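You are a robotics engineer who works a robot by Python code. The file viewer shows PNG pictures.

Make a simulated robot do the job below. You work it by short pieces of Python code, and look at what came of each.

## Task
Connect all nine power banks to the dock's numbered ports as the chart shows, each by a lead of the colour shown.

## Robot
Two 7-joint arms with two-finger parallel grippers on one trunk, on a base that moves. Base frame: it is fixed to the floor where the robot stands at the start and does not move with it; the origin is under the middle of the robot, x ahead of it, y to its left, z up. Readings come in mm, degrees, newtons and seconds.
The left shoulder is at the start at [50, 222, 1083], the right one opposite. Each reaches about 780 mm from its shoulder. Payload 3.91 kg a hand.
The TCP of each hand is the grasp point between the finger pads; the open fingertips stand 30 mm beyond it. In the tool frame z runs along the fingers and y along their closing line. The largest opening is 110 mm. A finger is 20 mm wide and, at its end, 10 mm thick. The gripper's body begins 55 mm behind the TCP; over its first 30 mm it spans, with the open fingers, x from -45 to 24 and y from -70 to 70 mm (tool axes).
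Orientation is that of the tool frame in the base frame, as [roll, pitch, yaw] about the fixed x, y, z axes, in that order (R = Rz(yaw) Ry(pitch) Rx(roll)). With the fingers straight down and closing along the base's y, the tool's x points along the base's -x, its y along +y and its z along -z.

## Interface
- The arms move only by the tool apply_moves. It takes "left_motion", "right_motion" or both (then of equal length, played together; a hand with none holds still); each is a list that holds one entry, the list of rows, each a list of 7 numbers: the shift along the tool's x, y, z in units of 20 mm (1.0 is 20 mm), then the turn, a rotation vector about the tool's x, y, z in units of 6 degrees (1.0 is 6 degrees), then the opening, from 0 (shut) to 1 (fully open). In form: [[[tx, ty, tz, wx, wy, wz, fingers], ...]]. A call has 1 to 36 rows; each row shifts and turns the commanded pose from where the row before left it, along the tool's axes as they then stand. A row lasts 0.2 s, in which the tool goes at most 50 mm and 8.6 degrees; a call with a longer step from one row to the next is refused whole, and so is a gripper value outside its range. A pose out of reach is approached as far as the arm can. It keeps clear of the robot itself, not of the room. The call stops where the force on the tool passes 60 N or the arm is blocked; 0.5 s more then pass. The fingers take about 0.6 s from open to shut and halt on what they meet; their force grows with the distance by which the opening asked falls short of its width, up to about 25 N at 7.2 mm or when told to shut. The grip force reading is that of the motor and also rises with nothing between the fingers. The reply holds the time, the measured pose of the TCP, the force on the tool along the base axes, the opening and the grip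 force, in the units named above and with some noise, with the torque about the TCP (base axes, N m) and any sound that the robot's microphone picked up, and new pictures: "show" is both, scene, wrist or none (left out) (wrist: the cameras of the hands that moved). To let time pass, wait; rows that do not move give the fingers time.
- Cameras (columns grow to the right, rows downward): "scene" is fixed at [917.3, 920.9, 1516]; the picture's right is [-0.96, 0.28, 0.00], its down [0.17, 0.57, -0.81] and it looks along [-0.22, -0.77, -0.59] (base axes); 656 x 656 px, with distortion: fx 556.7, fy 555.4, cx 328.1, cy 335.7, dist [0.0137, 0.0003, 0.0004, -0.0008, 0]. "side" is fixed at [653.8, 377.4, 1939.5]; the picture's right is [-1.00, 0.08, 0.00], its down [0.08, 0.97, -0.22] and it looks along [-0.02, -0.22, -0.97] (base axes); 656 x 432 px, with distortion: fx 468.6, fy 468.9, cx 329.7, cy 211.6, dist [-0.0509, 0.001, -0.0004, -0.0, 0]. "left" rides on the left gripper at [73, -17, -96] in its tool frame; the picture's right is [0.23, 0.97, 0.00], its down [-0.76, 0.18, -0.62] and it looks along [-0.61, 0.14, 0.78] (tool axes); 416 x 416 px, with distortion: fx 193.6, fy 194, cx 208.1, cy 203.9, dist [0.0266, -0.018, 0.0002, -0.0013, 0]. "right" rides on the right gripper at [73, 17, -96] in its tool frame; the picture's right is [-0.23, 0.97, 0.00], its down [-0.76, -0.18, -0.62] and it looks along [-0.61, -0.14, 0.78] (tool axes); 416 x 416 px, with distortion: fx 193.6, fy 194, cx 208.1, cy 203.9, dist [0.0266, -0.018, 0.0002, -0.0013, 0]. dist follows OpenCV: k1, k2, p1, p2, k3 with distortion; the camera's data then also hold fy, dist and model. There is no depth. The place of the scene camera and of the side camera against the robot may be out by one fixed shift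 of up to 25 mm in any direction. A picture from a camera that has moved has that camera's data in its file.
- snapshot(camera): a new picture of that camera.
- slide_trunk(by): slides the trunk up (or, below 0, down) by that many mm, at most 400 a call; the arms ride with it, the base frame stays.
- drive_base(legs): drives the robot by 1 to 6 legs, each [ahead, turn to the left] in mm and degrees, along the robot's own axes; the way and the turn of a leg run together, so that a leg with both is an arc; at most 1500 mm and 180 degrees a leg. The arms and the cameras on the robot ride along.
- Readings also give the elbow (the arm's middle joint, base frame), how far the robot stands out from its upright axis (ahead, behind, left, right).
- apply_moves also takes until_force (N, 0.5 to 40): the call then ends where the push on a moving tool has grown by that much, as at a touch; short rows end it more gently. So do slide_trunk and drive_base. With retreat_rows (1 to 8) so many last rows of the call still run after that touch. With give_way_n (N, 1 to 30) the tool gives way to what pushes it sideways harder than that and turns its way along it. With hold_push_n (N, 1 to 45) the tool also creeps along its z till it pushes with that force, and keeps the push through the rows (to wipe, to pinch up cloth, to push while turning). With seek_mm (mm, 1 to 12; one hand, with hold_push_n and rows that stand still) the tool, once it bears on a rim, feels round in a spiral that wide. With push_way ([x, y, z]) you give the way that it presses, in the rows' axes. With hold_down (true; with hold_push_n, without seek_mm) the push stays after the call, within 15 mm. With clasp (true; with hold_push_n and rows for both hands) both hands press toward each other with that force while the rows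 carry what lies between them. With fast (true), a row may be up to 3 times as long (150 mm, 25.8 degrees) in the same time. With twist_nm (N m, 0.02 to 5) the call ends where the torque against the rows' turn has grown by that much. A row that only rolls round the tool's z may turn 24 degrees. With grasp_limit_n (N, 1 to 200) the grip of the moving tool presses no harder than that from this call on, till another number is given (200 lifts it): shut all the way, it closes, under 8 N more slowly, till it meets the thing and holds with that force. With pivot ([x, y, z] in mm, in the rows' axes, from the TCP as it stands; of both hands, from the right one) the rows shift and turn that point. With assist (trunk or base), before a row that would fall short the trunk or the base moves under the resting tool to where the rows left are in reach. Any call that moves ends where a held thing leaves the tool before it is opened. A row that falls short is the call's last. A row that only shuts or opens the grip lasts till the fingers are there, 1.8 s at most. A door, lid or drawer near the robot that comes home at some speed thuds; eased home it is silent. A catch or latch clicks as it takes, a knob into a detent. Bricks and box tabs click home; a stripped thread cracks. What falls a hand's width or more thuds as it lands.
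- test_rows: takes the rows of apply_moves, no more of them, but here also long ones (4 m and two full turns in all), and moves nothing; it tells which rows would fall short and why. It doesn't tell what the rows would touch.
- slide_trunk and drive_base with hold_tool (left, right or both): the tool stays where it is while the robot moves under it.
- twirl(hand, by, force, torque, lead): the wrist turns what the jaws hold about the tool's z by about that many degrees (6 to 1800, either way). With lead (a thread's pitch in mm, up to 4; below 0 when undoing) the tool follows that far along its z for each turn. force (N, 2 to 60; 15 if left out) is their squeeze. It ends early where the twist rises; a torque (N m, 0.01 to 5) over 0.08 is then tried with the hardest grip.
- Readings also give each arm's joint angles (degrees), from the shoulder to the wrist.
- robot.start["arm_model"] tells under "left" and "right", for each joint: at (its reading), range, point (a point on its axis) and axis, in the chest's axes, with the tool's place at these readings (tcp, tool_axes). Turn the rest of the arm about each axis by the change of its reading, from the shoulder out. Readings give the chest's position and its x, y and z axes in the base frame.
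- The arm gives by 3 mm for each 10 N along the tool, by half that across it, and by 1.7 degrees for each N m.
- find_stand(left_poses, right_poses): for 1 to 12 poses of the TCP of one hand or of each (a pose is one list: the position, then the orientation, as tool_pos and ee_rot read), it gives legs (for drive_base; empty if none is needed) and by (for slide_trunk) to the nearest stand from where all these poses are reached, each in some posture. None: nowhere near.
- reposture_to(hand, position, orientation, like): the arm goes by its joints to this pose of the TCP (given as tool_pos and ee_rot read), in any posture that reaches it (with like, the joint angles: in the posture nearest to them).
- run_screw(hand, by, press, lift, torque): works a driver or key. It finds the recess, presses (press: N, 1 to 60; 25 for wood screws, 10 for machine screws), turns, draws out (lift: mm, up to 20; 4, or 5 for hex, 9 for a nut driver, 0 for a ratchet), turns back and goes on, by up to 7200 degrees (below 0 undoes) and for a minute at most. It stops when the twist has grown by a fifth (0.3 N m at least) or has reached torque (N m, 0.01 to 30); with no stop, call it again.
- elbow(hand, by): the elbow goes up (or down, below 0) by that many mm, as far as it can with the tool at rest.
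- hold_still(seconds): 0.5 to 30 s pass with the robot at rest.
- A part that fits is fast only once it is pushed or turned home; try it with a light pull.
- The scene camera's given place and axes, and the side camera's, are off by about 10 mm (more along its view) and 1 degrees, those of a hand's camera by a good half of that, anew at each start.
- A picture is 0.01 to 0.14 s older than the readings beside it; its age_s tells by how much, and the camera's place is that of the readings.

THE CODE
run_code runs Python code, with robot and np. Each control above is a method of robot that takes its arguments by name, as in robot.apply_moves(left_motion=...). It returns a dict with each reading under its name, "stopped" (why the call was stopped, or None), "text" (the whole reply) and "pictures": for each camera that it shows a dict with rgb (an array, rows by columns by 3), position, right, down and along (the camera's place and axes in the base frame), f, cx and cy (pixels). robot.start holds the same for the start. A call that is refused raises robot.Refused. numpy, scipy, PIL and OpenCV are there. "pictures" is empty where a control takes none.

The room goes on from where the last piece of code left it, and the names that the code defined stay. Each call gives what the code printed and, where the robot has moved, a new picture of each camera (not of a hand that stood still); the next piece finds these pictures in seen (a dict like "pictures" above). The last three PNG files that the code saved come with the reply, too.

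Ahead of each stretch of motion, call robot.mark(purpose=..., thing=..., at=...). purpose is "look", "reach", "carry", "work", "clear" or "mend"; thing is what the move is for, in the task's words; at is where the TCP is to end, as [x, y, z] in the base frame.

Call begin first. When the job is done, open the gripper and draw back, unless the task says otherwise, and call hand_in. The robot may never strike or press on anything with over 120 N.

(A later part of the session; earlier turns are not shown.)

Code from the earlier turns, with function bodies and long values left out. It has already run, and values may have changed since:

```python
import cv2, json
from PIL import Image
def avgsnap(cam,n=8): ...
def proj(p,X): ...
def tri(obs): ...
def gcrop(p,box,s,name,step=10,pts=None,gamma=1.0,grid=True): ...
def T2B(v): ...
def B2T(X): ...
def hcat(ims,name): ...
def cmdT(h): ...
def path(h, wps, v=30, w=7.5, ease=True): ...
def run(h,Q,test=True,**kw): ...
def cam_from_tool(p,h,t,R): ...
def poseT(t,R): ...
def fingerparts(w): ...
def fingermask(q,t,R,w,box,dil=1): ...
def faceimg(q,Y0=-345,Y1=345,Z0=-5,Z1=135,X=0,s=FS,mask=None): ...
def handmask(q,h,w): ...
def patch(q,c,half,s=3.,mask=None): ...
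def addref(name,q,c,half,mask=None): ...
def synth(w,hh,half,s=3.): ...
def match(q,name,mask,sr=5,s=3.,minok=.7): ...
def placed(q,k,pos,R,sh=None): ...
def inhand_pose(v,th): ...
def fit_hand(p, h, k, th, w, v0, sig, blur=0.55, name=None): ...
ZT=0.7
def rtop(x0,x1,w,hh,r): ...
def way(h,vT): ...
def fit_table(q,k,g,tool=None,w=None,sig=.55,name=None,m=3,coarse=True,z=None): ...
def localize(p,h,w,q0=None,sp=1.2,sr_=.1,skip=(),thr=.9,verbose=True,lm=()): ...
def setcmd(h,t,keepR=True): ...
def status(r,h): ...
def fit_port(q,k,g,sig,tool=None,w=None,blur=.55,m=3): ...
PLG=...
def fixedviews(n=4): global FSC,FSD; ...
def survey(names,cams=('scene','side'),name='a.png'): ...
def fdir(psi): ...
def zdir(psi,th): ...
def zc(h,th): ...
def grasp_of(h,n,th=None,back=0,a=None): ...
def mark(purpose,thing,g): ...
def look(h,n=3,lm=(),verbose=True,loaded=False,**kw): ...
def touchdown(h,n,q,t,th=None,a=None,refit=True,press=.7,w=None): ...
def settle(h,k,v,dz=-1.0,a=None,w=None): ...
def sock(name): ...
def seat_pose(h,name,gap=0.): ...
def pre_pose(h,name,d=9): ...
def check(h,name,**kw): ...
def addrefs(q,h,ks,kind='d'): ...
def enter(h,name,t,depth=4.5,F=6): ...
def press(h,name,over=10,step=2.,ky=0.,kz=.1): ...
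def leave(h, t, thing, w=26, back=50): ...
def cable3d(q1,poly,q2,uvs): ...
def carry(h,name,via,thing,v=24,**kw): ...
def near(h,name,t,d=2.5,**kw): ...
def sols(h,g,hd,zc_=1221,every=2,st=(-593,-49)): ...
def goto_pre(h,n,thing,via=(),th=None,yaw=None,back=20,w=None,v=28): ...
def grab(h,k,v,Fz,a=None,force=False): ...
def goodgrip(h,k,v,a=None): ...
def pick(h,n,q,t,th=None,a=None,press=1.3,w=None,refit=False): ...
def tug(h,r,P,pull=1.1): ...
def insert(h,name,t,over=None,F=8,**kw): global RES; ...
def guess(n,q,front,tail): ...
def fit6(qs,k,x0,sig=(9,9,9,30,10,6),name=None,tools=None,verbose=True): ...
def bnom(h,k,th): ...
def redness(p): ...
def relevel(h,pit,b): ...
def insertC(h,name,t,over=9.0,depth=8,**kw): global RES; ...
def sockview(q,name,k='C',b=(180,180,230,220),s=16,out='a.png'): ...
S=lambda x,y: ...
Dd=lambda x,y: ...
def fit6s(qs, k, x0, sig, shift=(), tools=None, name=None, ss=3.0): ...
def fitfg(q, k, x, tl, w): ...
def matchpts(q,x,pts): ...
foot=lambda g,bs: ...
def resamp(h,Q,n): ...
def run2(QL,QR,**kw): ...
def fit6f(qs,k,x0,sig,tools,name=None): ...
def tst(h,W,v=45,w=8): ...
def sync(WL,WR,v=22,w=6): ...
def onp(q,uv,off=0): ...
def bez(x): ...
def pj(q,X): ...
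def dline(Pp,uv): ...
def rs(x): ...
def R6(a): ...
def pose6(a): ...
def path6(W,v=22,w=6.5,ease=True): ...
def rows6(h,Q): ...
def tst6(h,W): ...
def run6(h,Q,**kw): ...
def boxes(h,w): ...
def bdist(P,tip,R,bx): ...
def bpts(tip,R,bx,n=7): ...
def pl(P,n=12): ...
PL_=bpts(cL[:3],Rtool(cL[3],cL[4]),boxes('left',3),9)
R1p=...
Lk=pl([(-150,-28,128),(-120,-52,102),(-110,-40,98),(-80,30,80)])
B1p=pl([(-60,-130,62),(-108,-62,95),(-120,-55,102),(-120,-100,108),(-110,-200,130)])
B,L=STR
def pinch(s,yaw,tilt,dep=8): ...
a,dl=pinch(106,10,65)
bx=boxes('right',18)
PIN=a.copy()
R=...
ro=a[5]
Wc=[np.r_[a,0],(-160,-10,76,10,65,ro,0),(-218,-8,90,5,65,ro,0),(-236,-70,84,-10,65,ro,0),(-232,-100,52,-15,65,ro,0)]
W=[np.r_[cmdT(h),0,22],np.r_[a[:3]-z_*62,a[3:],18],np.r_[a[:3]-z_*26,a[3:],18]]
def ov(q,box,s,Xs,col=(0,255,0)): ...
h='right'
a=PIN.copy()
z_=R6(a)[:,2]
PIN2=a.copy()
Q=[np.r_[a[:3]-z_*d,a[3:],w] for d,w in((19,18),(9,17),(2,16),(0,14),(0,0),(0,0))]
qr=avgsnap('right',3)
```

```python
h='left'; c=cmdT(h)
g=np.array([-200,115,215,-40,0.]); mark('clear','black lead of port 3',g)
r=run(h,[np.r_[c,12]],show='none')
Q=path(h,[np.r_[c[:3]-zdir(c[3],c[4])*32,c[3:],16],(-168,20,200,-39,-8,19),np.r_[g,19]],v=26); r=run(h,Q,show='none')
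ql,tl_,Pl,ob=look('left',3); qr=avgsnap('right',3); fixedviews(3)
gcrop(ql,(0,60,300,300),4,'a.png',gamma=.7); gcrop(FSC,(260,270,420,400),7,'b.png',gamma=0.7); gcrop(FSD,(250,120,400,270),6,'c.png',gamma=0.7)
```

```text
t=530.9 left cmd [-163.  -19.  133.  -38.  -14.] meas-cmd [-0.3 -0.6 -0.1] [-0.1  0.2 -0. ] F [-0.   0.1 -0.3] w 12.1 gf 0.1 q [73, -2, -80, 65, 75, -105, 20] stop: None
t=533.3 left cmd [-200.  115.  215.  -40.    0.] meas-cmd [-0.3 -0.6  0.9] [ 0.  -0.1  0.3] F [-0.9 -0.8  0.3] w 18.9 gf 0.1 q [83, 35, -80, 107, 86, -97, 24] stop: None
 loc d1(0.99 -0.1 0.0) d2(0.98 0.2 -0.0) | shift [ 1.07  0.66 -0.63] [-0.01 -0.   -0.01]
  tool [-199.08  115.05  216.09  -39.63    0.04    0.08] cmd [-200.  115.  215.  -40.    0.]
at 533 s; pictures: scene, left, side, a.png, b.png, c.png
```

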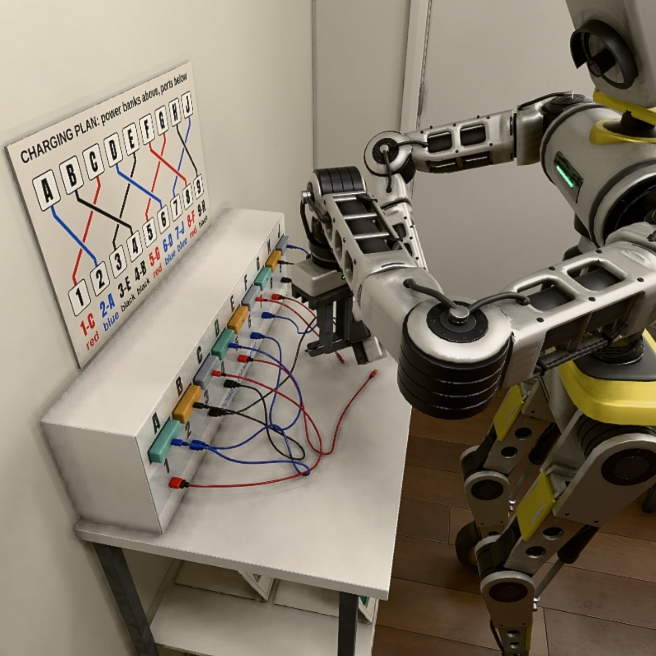

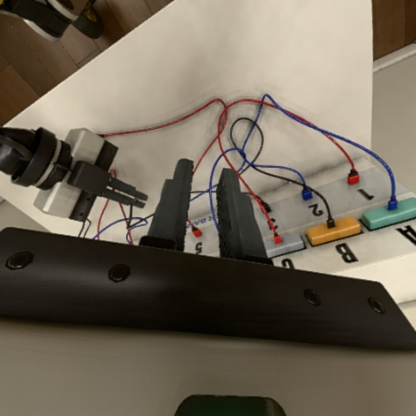

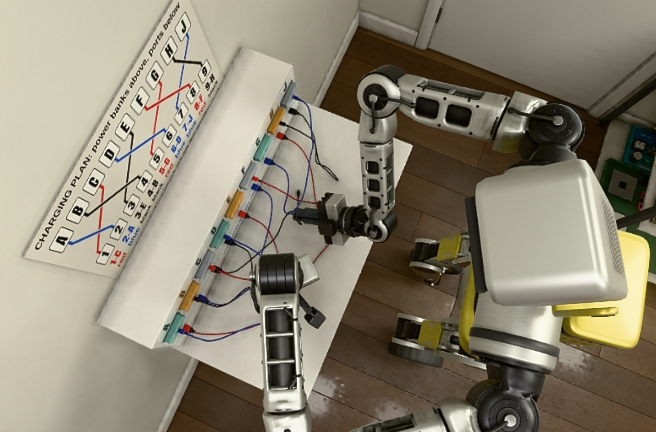

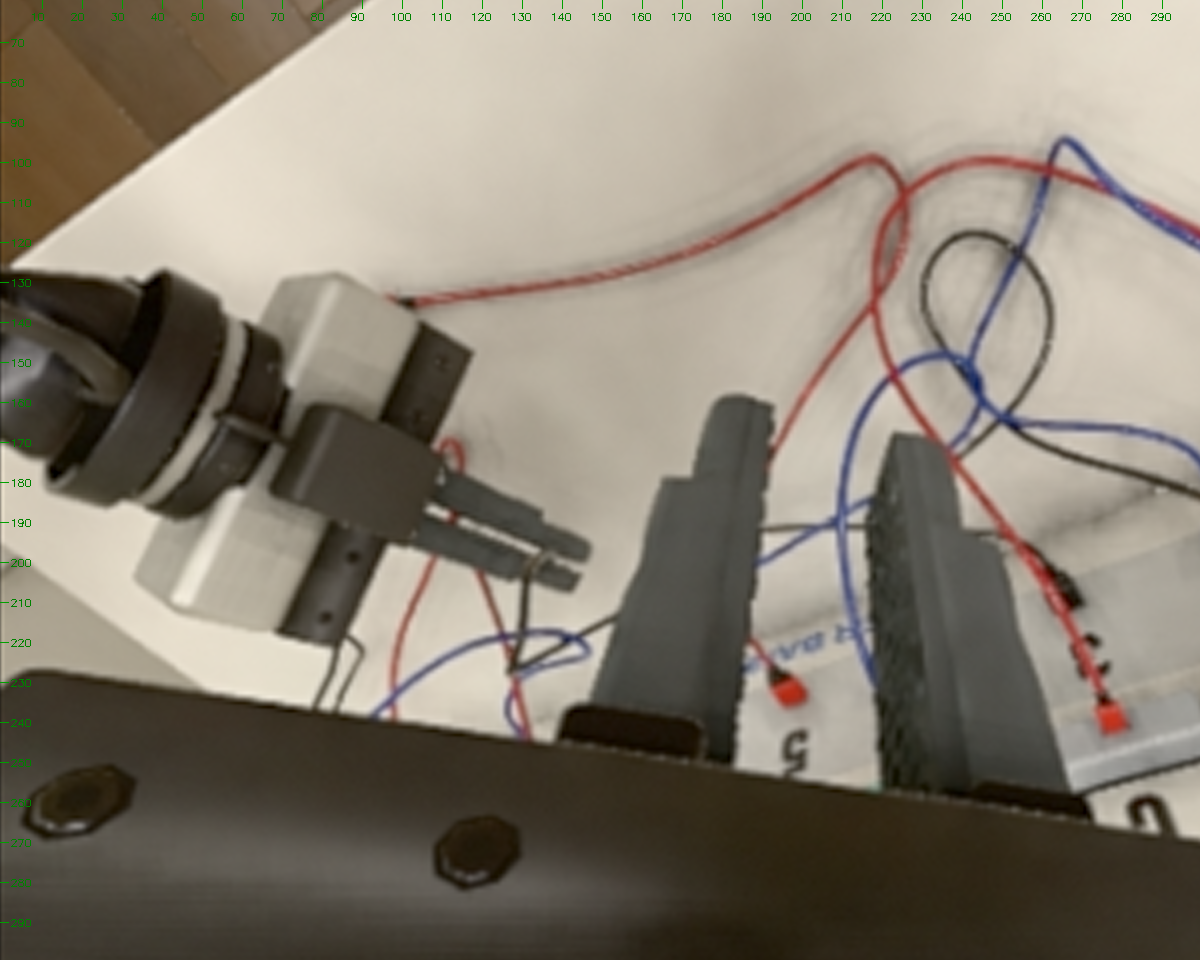

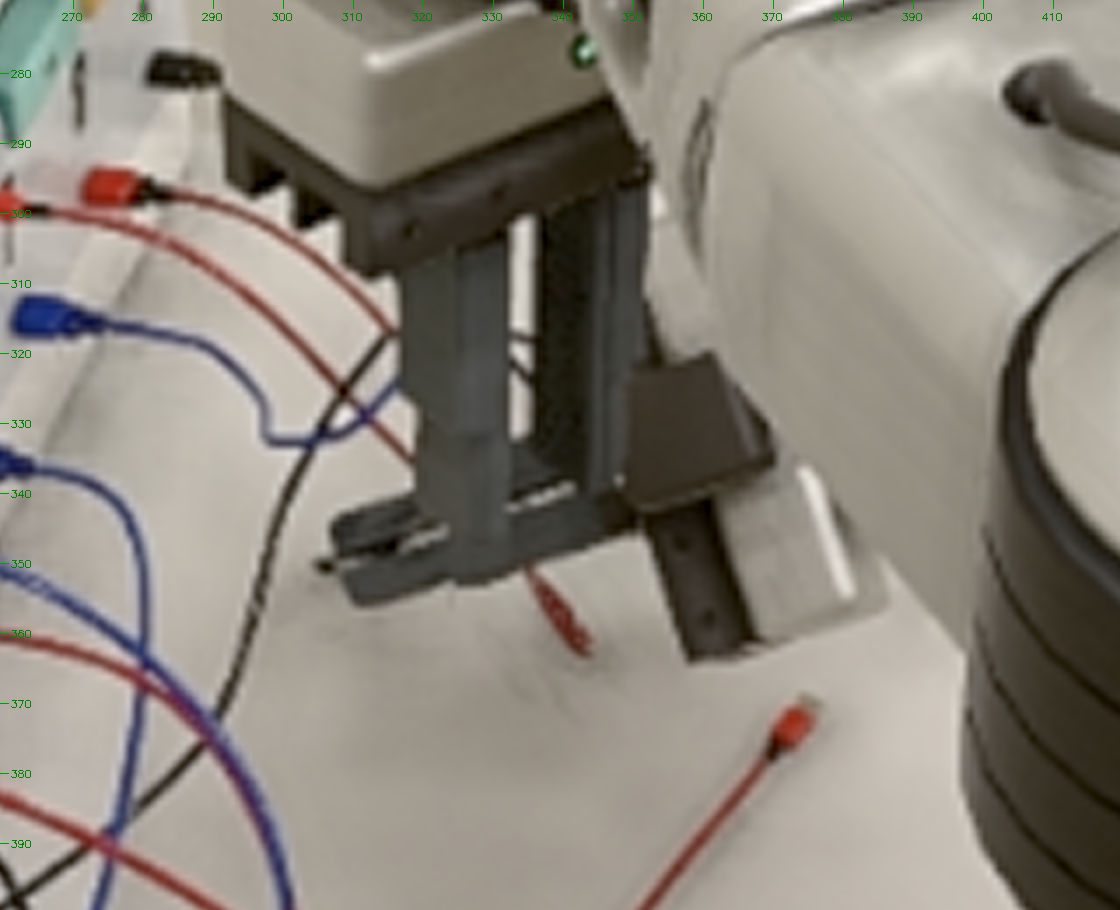

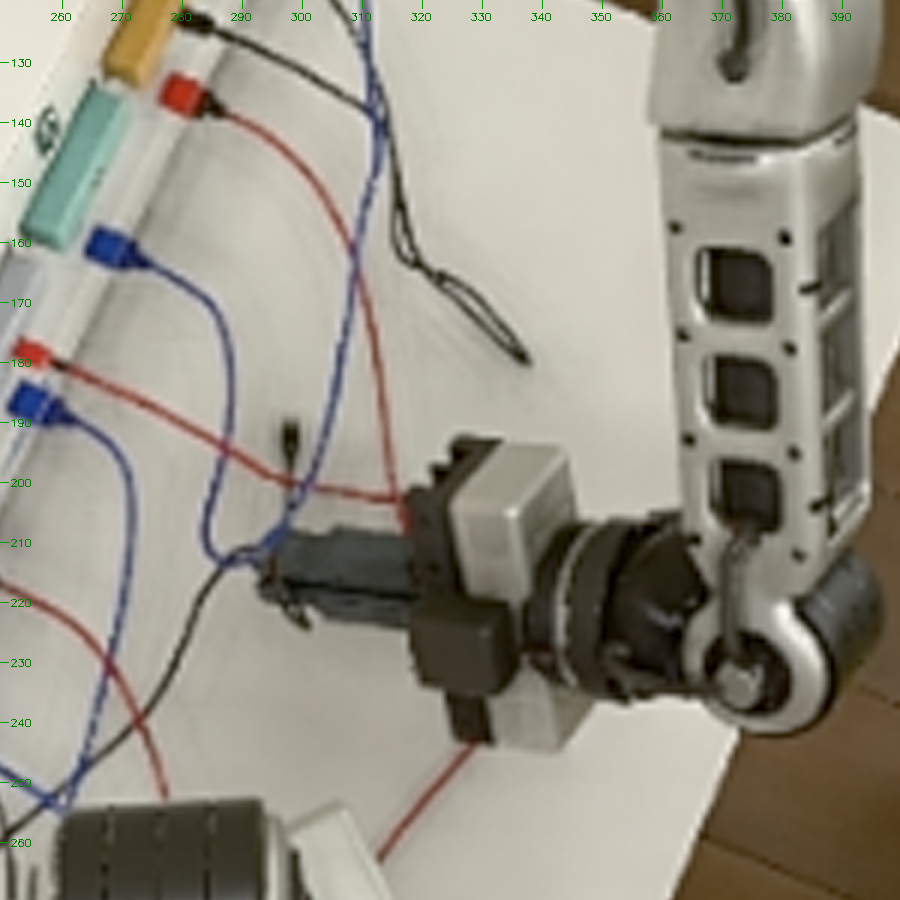

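```python
h='right'; ro=PIN2[5]
Wc=[np.r_[PIN2,0],(-158,-14,74,10,65,ro,0),(-212,-14,88,4,65,ro,0),(-238,-62,82,-8,65,ro,0),(-234,-98,60,-13,65,ro,0)]
mark('carry','black lead of port 3 (lay its small plug in the open)',np.array(Wc[-1][:5],float))
Q=path6(Wc,v=12); print(len(Q)); r=run6(h,Q,until_force=3.5,show='none'); C6=Q[-1]
ql=avgsnap('left',3); qr,tr_,Pr,ob=look('right',3); fixedviews(3)
gcrop(qr,(60,0,330,250),4,'a.png',gamma=.7); gcrop(FSC,(260,270,420,400),7,'b.png',gamma=0.7); gcrop(FSD,(250,120,400,270),6,'c.png',gamma=0.7)
```

```text
19
t=541.8 right cmd [-234.    -98.     60.     13.21   62.54] meas-cmd [-0.1  1.4 -0.6] [-0.1  0.4 -0.1] F [-0.1  0.3  0.9] w 2.9 gf 24.8 q [25, 21, -92, 112, -39, -111, 50] stop: None
 loc d8(0.99 0.0 0.0) t0(0.95 0.0 -0.1) t1(0.96 -0.0 0.0) t2(0.96 -0.0 0.0) t3(0.95 -0.0 0.1) t4(0.96 0.0 -0.1) t5(0.97 -0.0 -0.0) b7(0.98 -0.0 -0.0) d9(0.97 -0.0 0.0) | shift [ 0.35 -0.44 -1.46] [ 0.05  0.02 -0.01]
  tool [-234.01  -97.66   58.46   13.48   62.05  -43.44] cmd [-234.    -98.     60.     13.21   62.54]
at 542 s; pictures: scene, right, side, a.png, b.png, c.png
```

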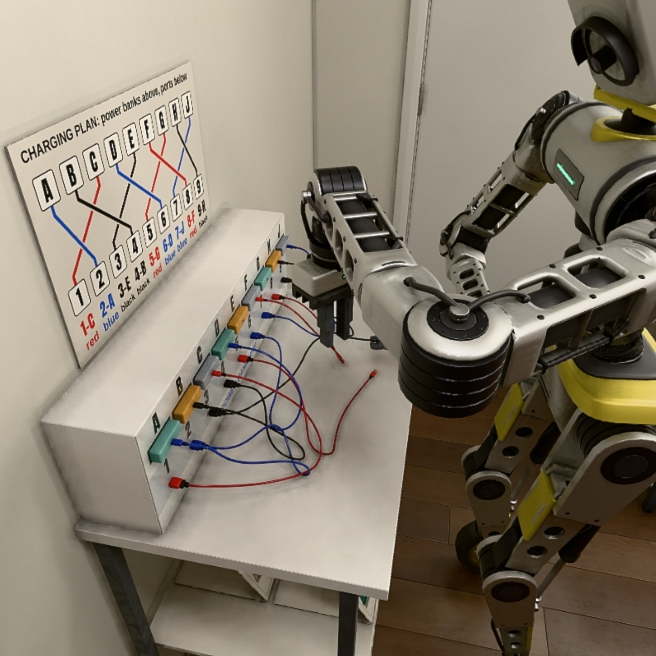

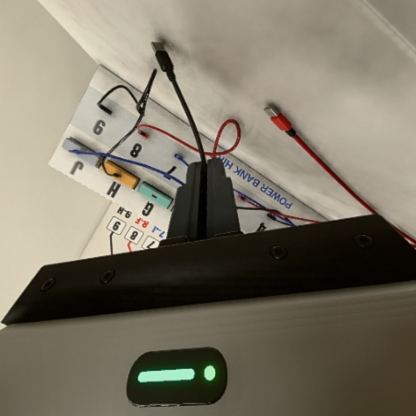

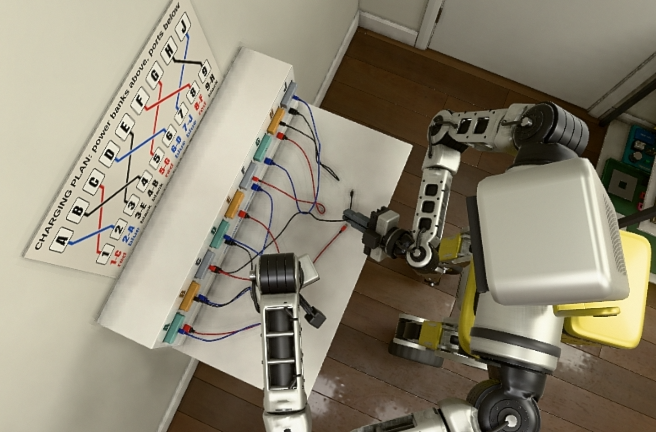

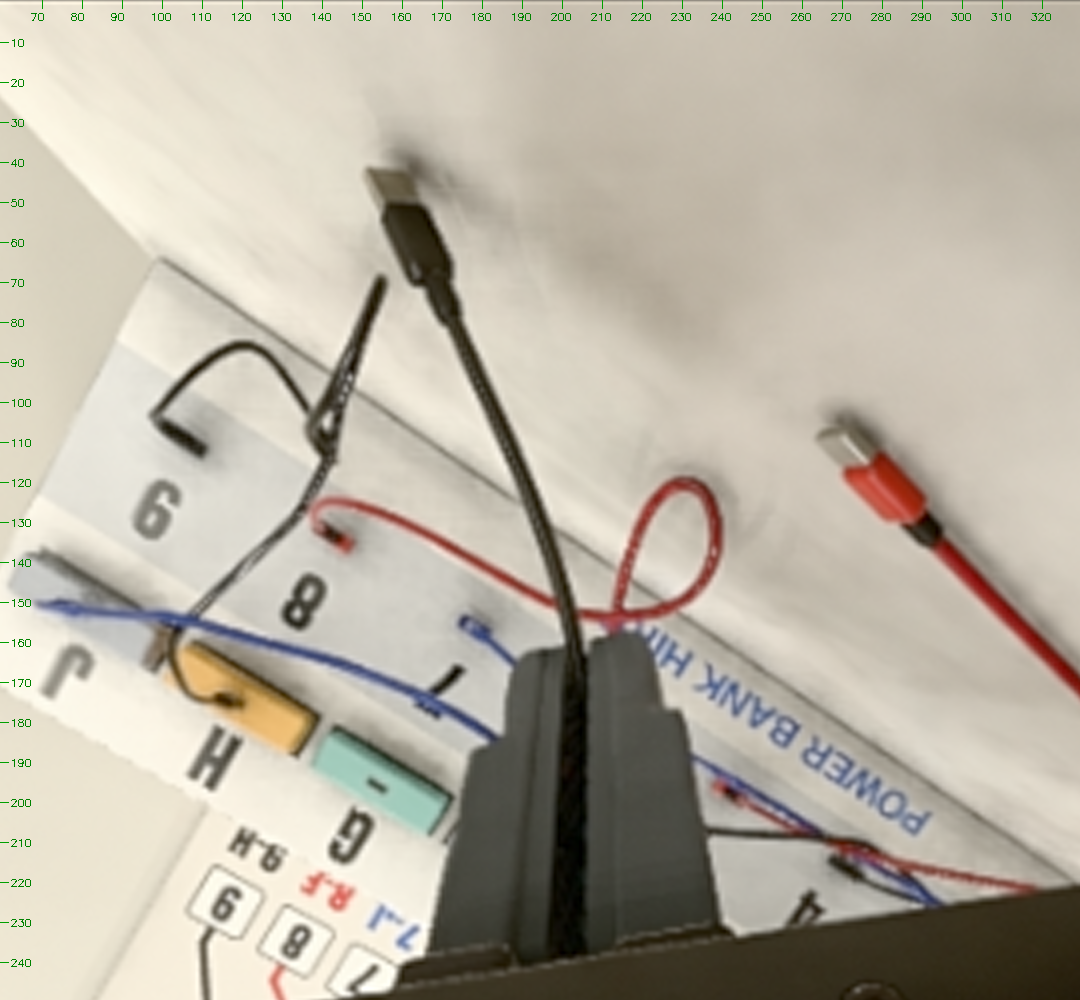

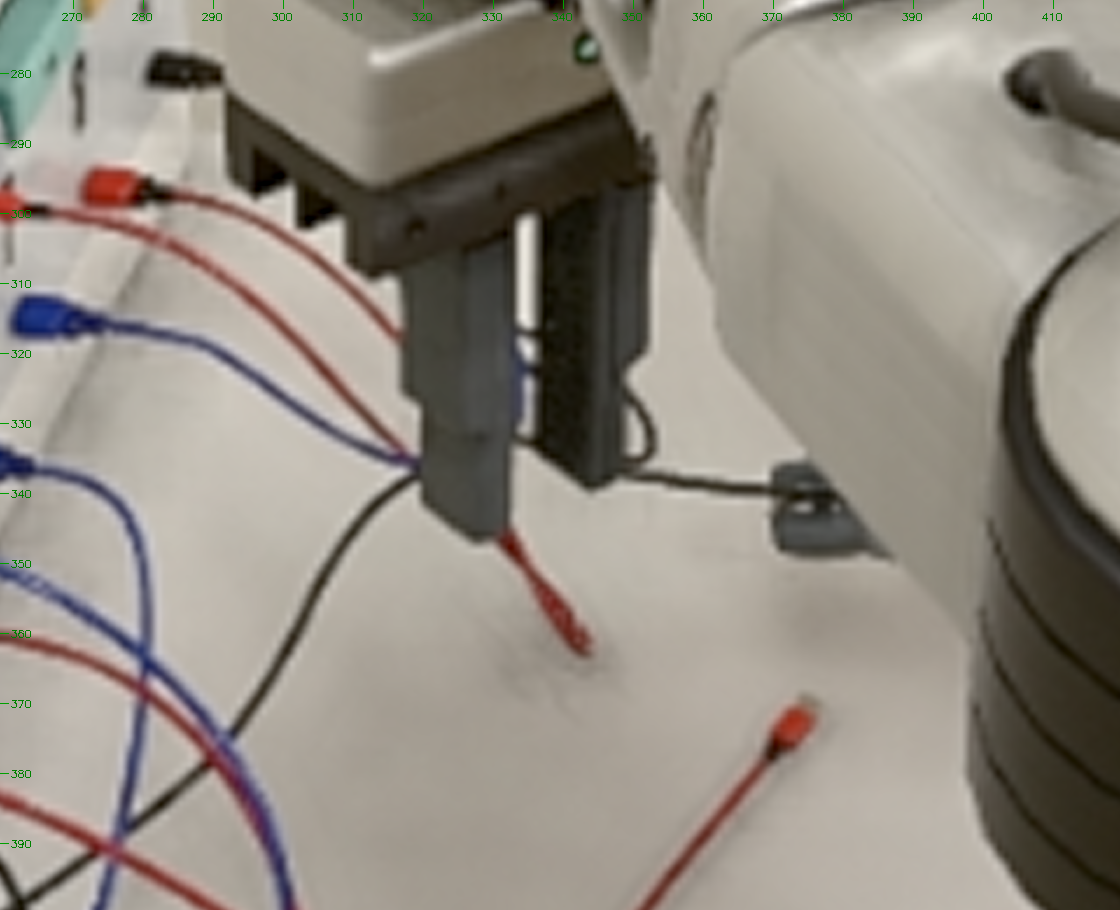

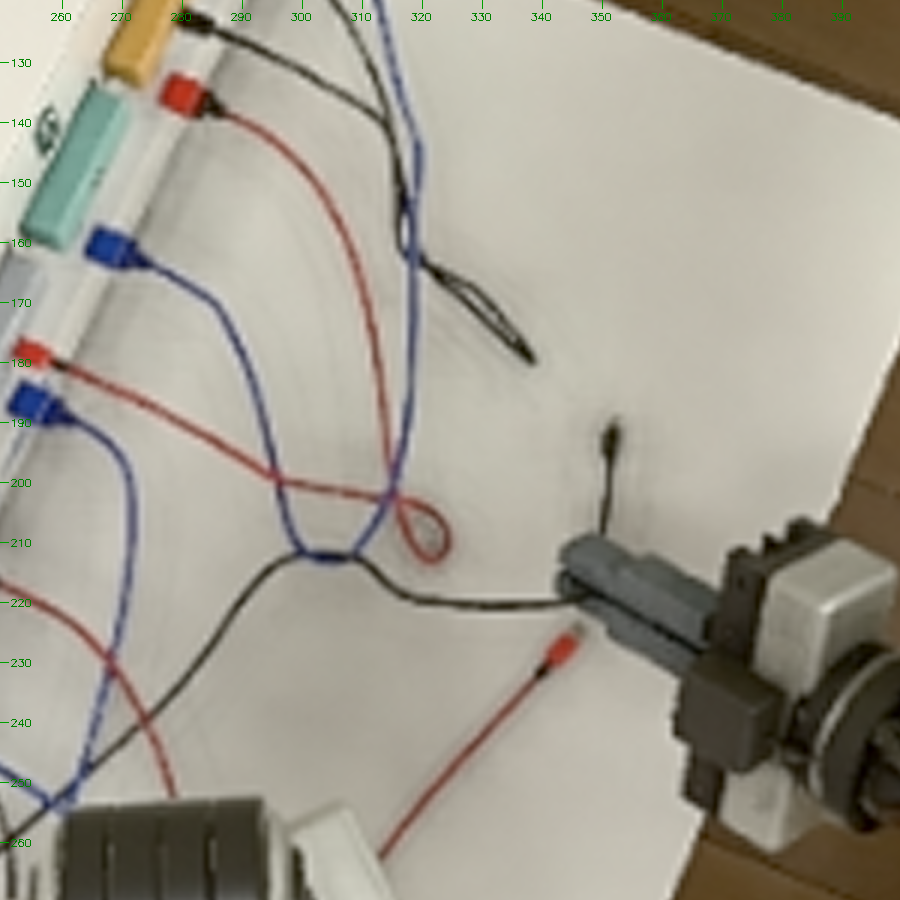

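```python
h='right'
a=C6.copy(); a[2]=47; a[0]+=2
R=R6(a); P_=bpts(a[:3],R,boxes('right',19),5); print('zmin over table',P_[P_[:,0]>-330][:,2].min(),P_[:,2].min())
z_=R[:,2]
Wb=[np.r_[a[:6],19],np.r_[a[:3]-z_*30,a[3:6],19],(-268,-125,110,-28,35,-20,19),(-240,-140,130,-60,7,0,19)]
print(tst6(h,[C6,a]+Wb))
r=run6(h,[(C6+a)/2,a,a],show='none')
mark('clear','black lead of port 3',np.array(Wb[1][:5]))
r=run6(h,[np.r_[a[:6],8],np.r_[a[:6],19]]+[np.r_[a[:3]-z_*d,a[3:6],19] for d in (8,22,30)],show='none'); C6=np.r_[a[:3]-z_*30,a[3:6],19]
qr,tr_,Pr,ob=look('right',3); fixedviews(4)
gcrop(qr,(60,0,330,250),4,'a.png',gamma=.7); gcrop(FSD,(270,140,400,260),8,'c.png',gamma=0.7)
```

```text
zmin over table 23.367465504678577 12.825101466623714
(15, "right hand would fall short: row 5, 6, 7, 8, 9, 10, 11, 12, 13, 14, 15 (row 5: the arm would meet the robot's body; short by 5.0 mm and 5.0 degrees; another posture of the arm reaches the last pose; with assist the robot looks for a place from which the rows are in reach)")
t=542.8 right cmd [-232.    -98.     47.     13.21   62.54] meas-cmd [0.2 1.1 1.4] [-0.2  0.4  0.1] F [ 0.9 -0.2  0.5] w 2.9 gf 25.7 q [22, 21, -89, 110, -41, -108, 50] stop: None
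t=544.7 right cmd [-258.49  -91.88   59.68   13.21   62.54] meas-cmd [-1.1  1.1  1.5] [-0.1  0.4 -0. ] F [ 0.7 -0.2  0. ] w 18.4 gf 0.0 q [14, 19, -85, 113, -50, -108, 43] stop: None
 loc t0(0.93 -0.0 0.0) t1(0.91 -0.0 0.0) t2(0.93 -0.1 0.1) b5(0.97 0.0 -0.0) b7(0.97 0.0 -0.0) d9(0.95 -0.0 -0.1) | shift [ 0.64 -0.7  -1.34] [ 0.07 -0.01  0.01]
  tool [-258.69  -91.45   59.48   13.59   61.91  -43.37] cmd [-258.49  -91.88   59.68   13.21   62.54]
at 545 s; pictures: scene, right, side, a.png, c.png
```

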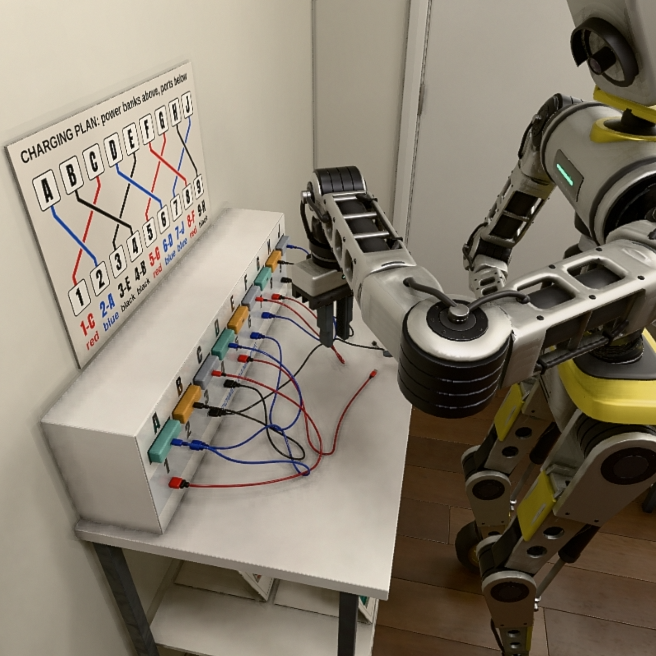

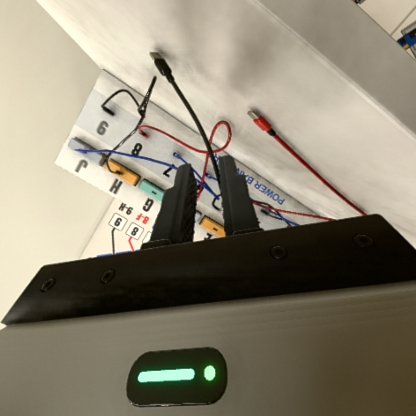

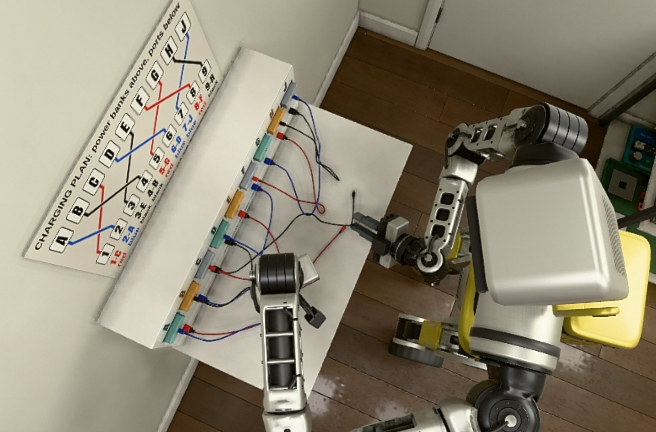

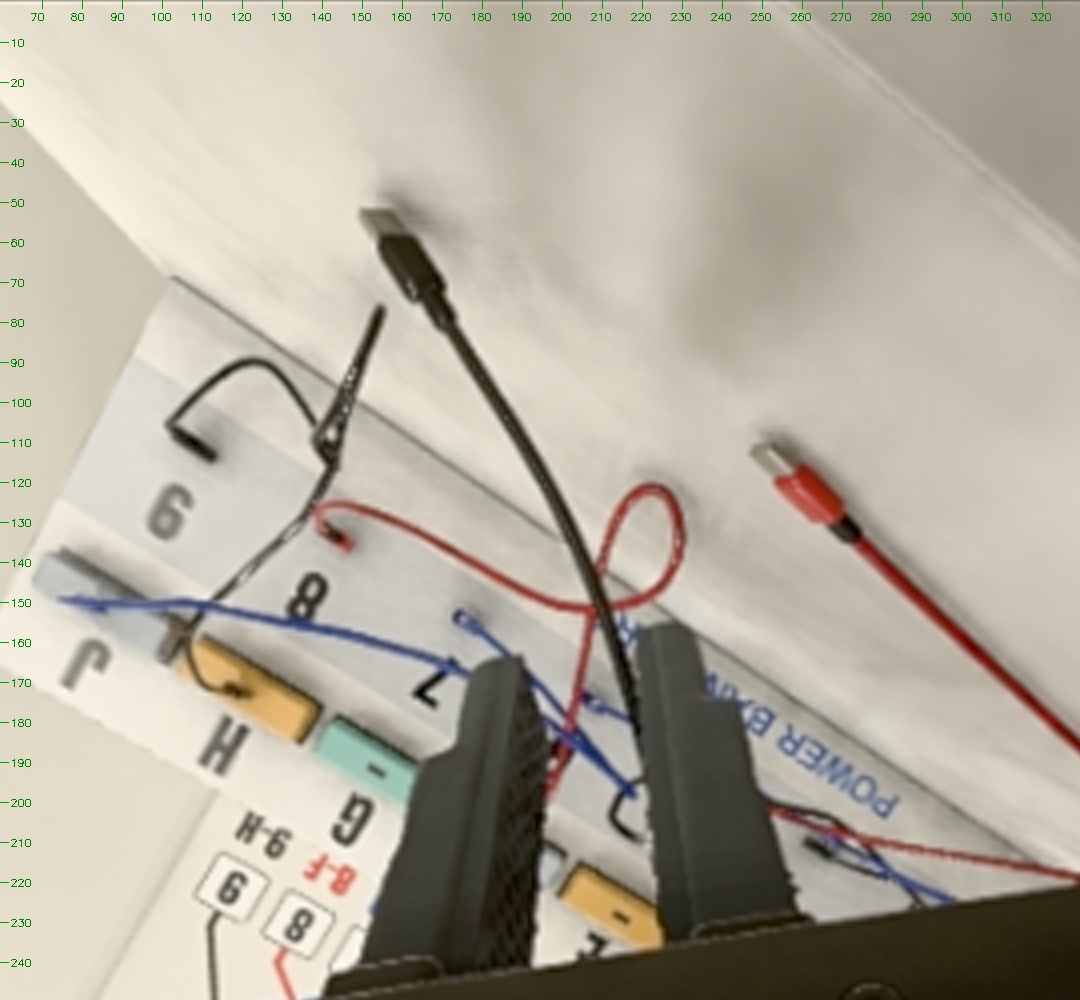

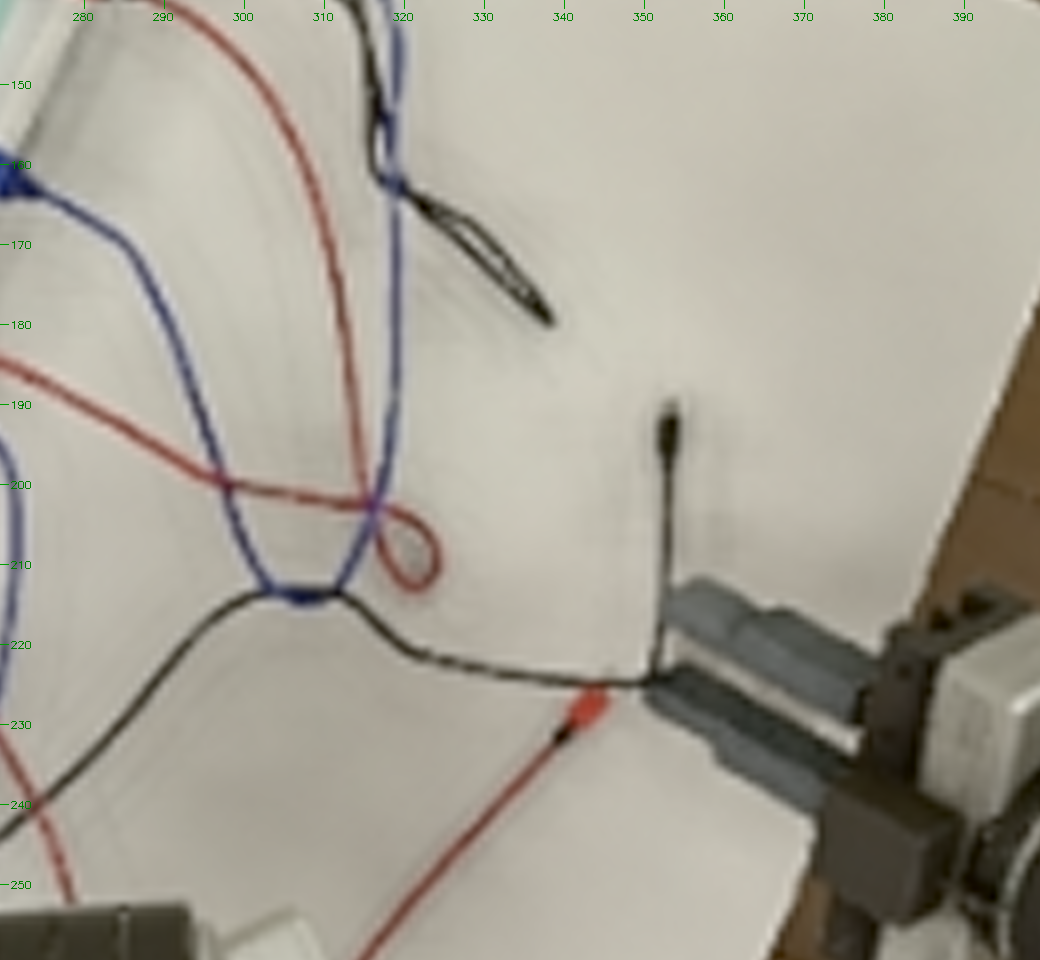

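```python
print(guess('K2C',qr,np.array((153,53.)),np.array((170,76.))))
x=fit6f([qr,FSD],'C',[*PLG['K2C'][:2],ZT+4,PLG['K2C'][2],10,0],[8,8,5,15,15,25],[(tr_,18.4),None],'a.png')
print(B2T(tri([(FSD,(351.3,224.5)),(FSC,(381,349))])[0]))
gcrop(FSC,(340,320,410,390),10,'b.png',gamma=0.7)
for Wb in ([(-272,-96,62,-13,52,-45,19),(-276,-115,100,-20,28,-25,19),(-245,-150,105,-50,10,-5,19),(-224,-165,50,-72,7,0,19),(-221,-172,4,-72,7,0,19)],
           [(-272,-98,60,-5,50,-42,19),(-274,-125,90,-10,25,-22,19),(-245,-160,95,-45,8,-3,19),(-224,-165,50,-72,7,0,19),(-221,-172,4,-72,7,0,19)]):
    print(tst6('right',[C6]+Wb))
```

```text
[-225.58 -175.34 -157.15]
C [-208.4 -183.4   -2.8 -137.2   13.3   -1.5] lift -5.7 sd [0.4  0.18 0.14 0.69 0.38 0.84] cost 1285
[-254.02  -77.83   62.14]
(18, "right hand would fall short: row 6, 7, 8, 9, 10, 11, 12, 13, 14 (row 6: the arm would meet the robot's body; short by 10.0 mm and 8.0 degrees; another posture of the arm reaches the last pose; with assist the robot looks for a place from which the rows are in reach)")
(19, 'every row is in reach')
at 545 s; pictures: scene, side, a.png, b.png
```

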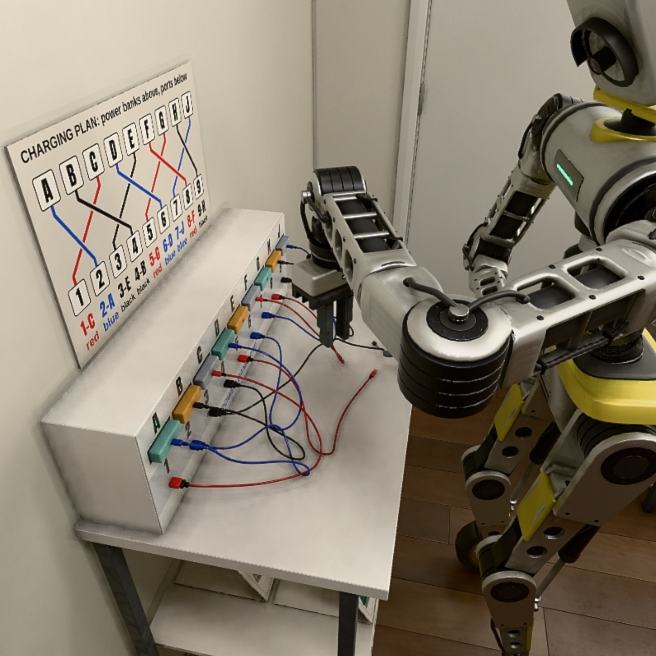

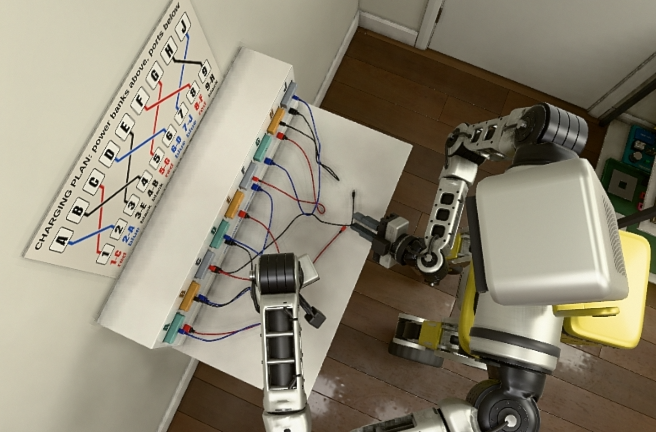

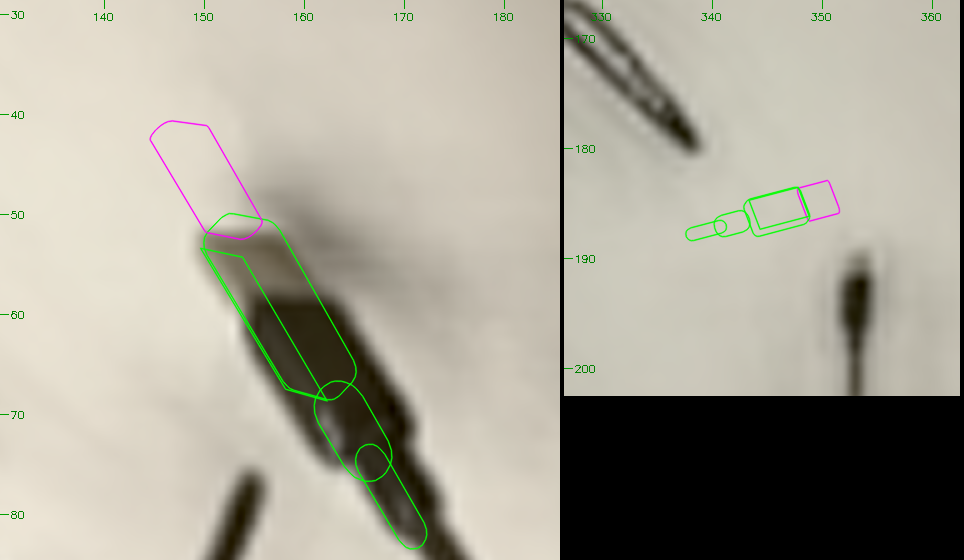

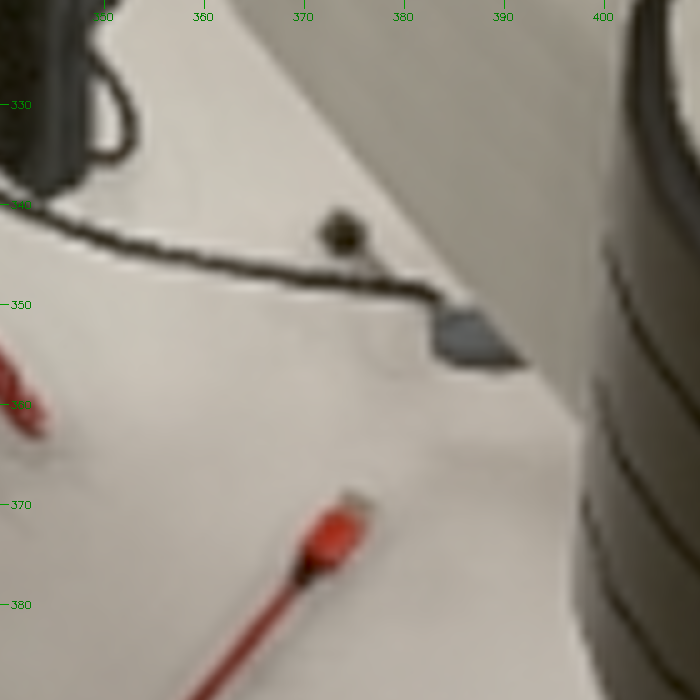

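```python
h='right'
Wb=[C6,(-261,-93,42,-7,48,-44,19),(-281,-98,38,-5,38,-38,19),(-282,-122,80,-10,22,-20,19),(-258,-150,100,-38,9,0,19)]
print(tst6(h,Wb+[(-224,-165,50,-72,7,0,19),(-221,-172,4,-72,7,0,19)]))
Q=path6(Wb,v=16,w=6)
print([round(bpts(q_[:3],R6(q_),boxes('right',19),3)[:,2].min()) for q_ in Q])
r=run6(h,np.vstack([Q,Q[-1]]),show='none')
if r:
    qr,tr_,Pr,ob=look('right',3); fixedviews(4)
    gcrop(qr,(100,0,416,260),4,'a.png',gamma=.7); gcrop(FSD,(270,140,400,260),8,'c.png',gamma=0.7); gcrop(FSC,(310,310,410,390),10,'b.png',gamma=0.7)
```

```text
(19, 'every row is in reach')
[28, 31, 28, 26, 25, 29, 39, 51, 64, 74, 79, 84, 88, 91, 94, 96, 98, 98, 98]
t=549.5 right cmd [-258. -150.  100.  -38.    9.] meas-cmd [0.4 1.5 1.2] [-0.2  0.3 -0.1] F [-0.5 -0.7 -0.5] w 18.4 gf 0.2 q [43, 37, -66, 128, 49, -111, 122] stop: None
no features
  tool [-258.11 -148.98  100.88  -38.14    8.94   -0.31] cmd [-258. -150.  100.  -38.    9.]
at 550 s; pictures: scene, right, side, a.png, c.png, b.png
```

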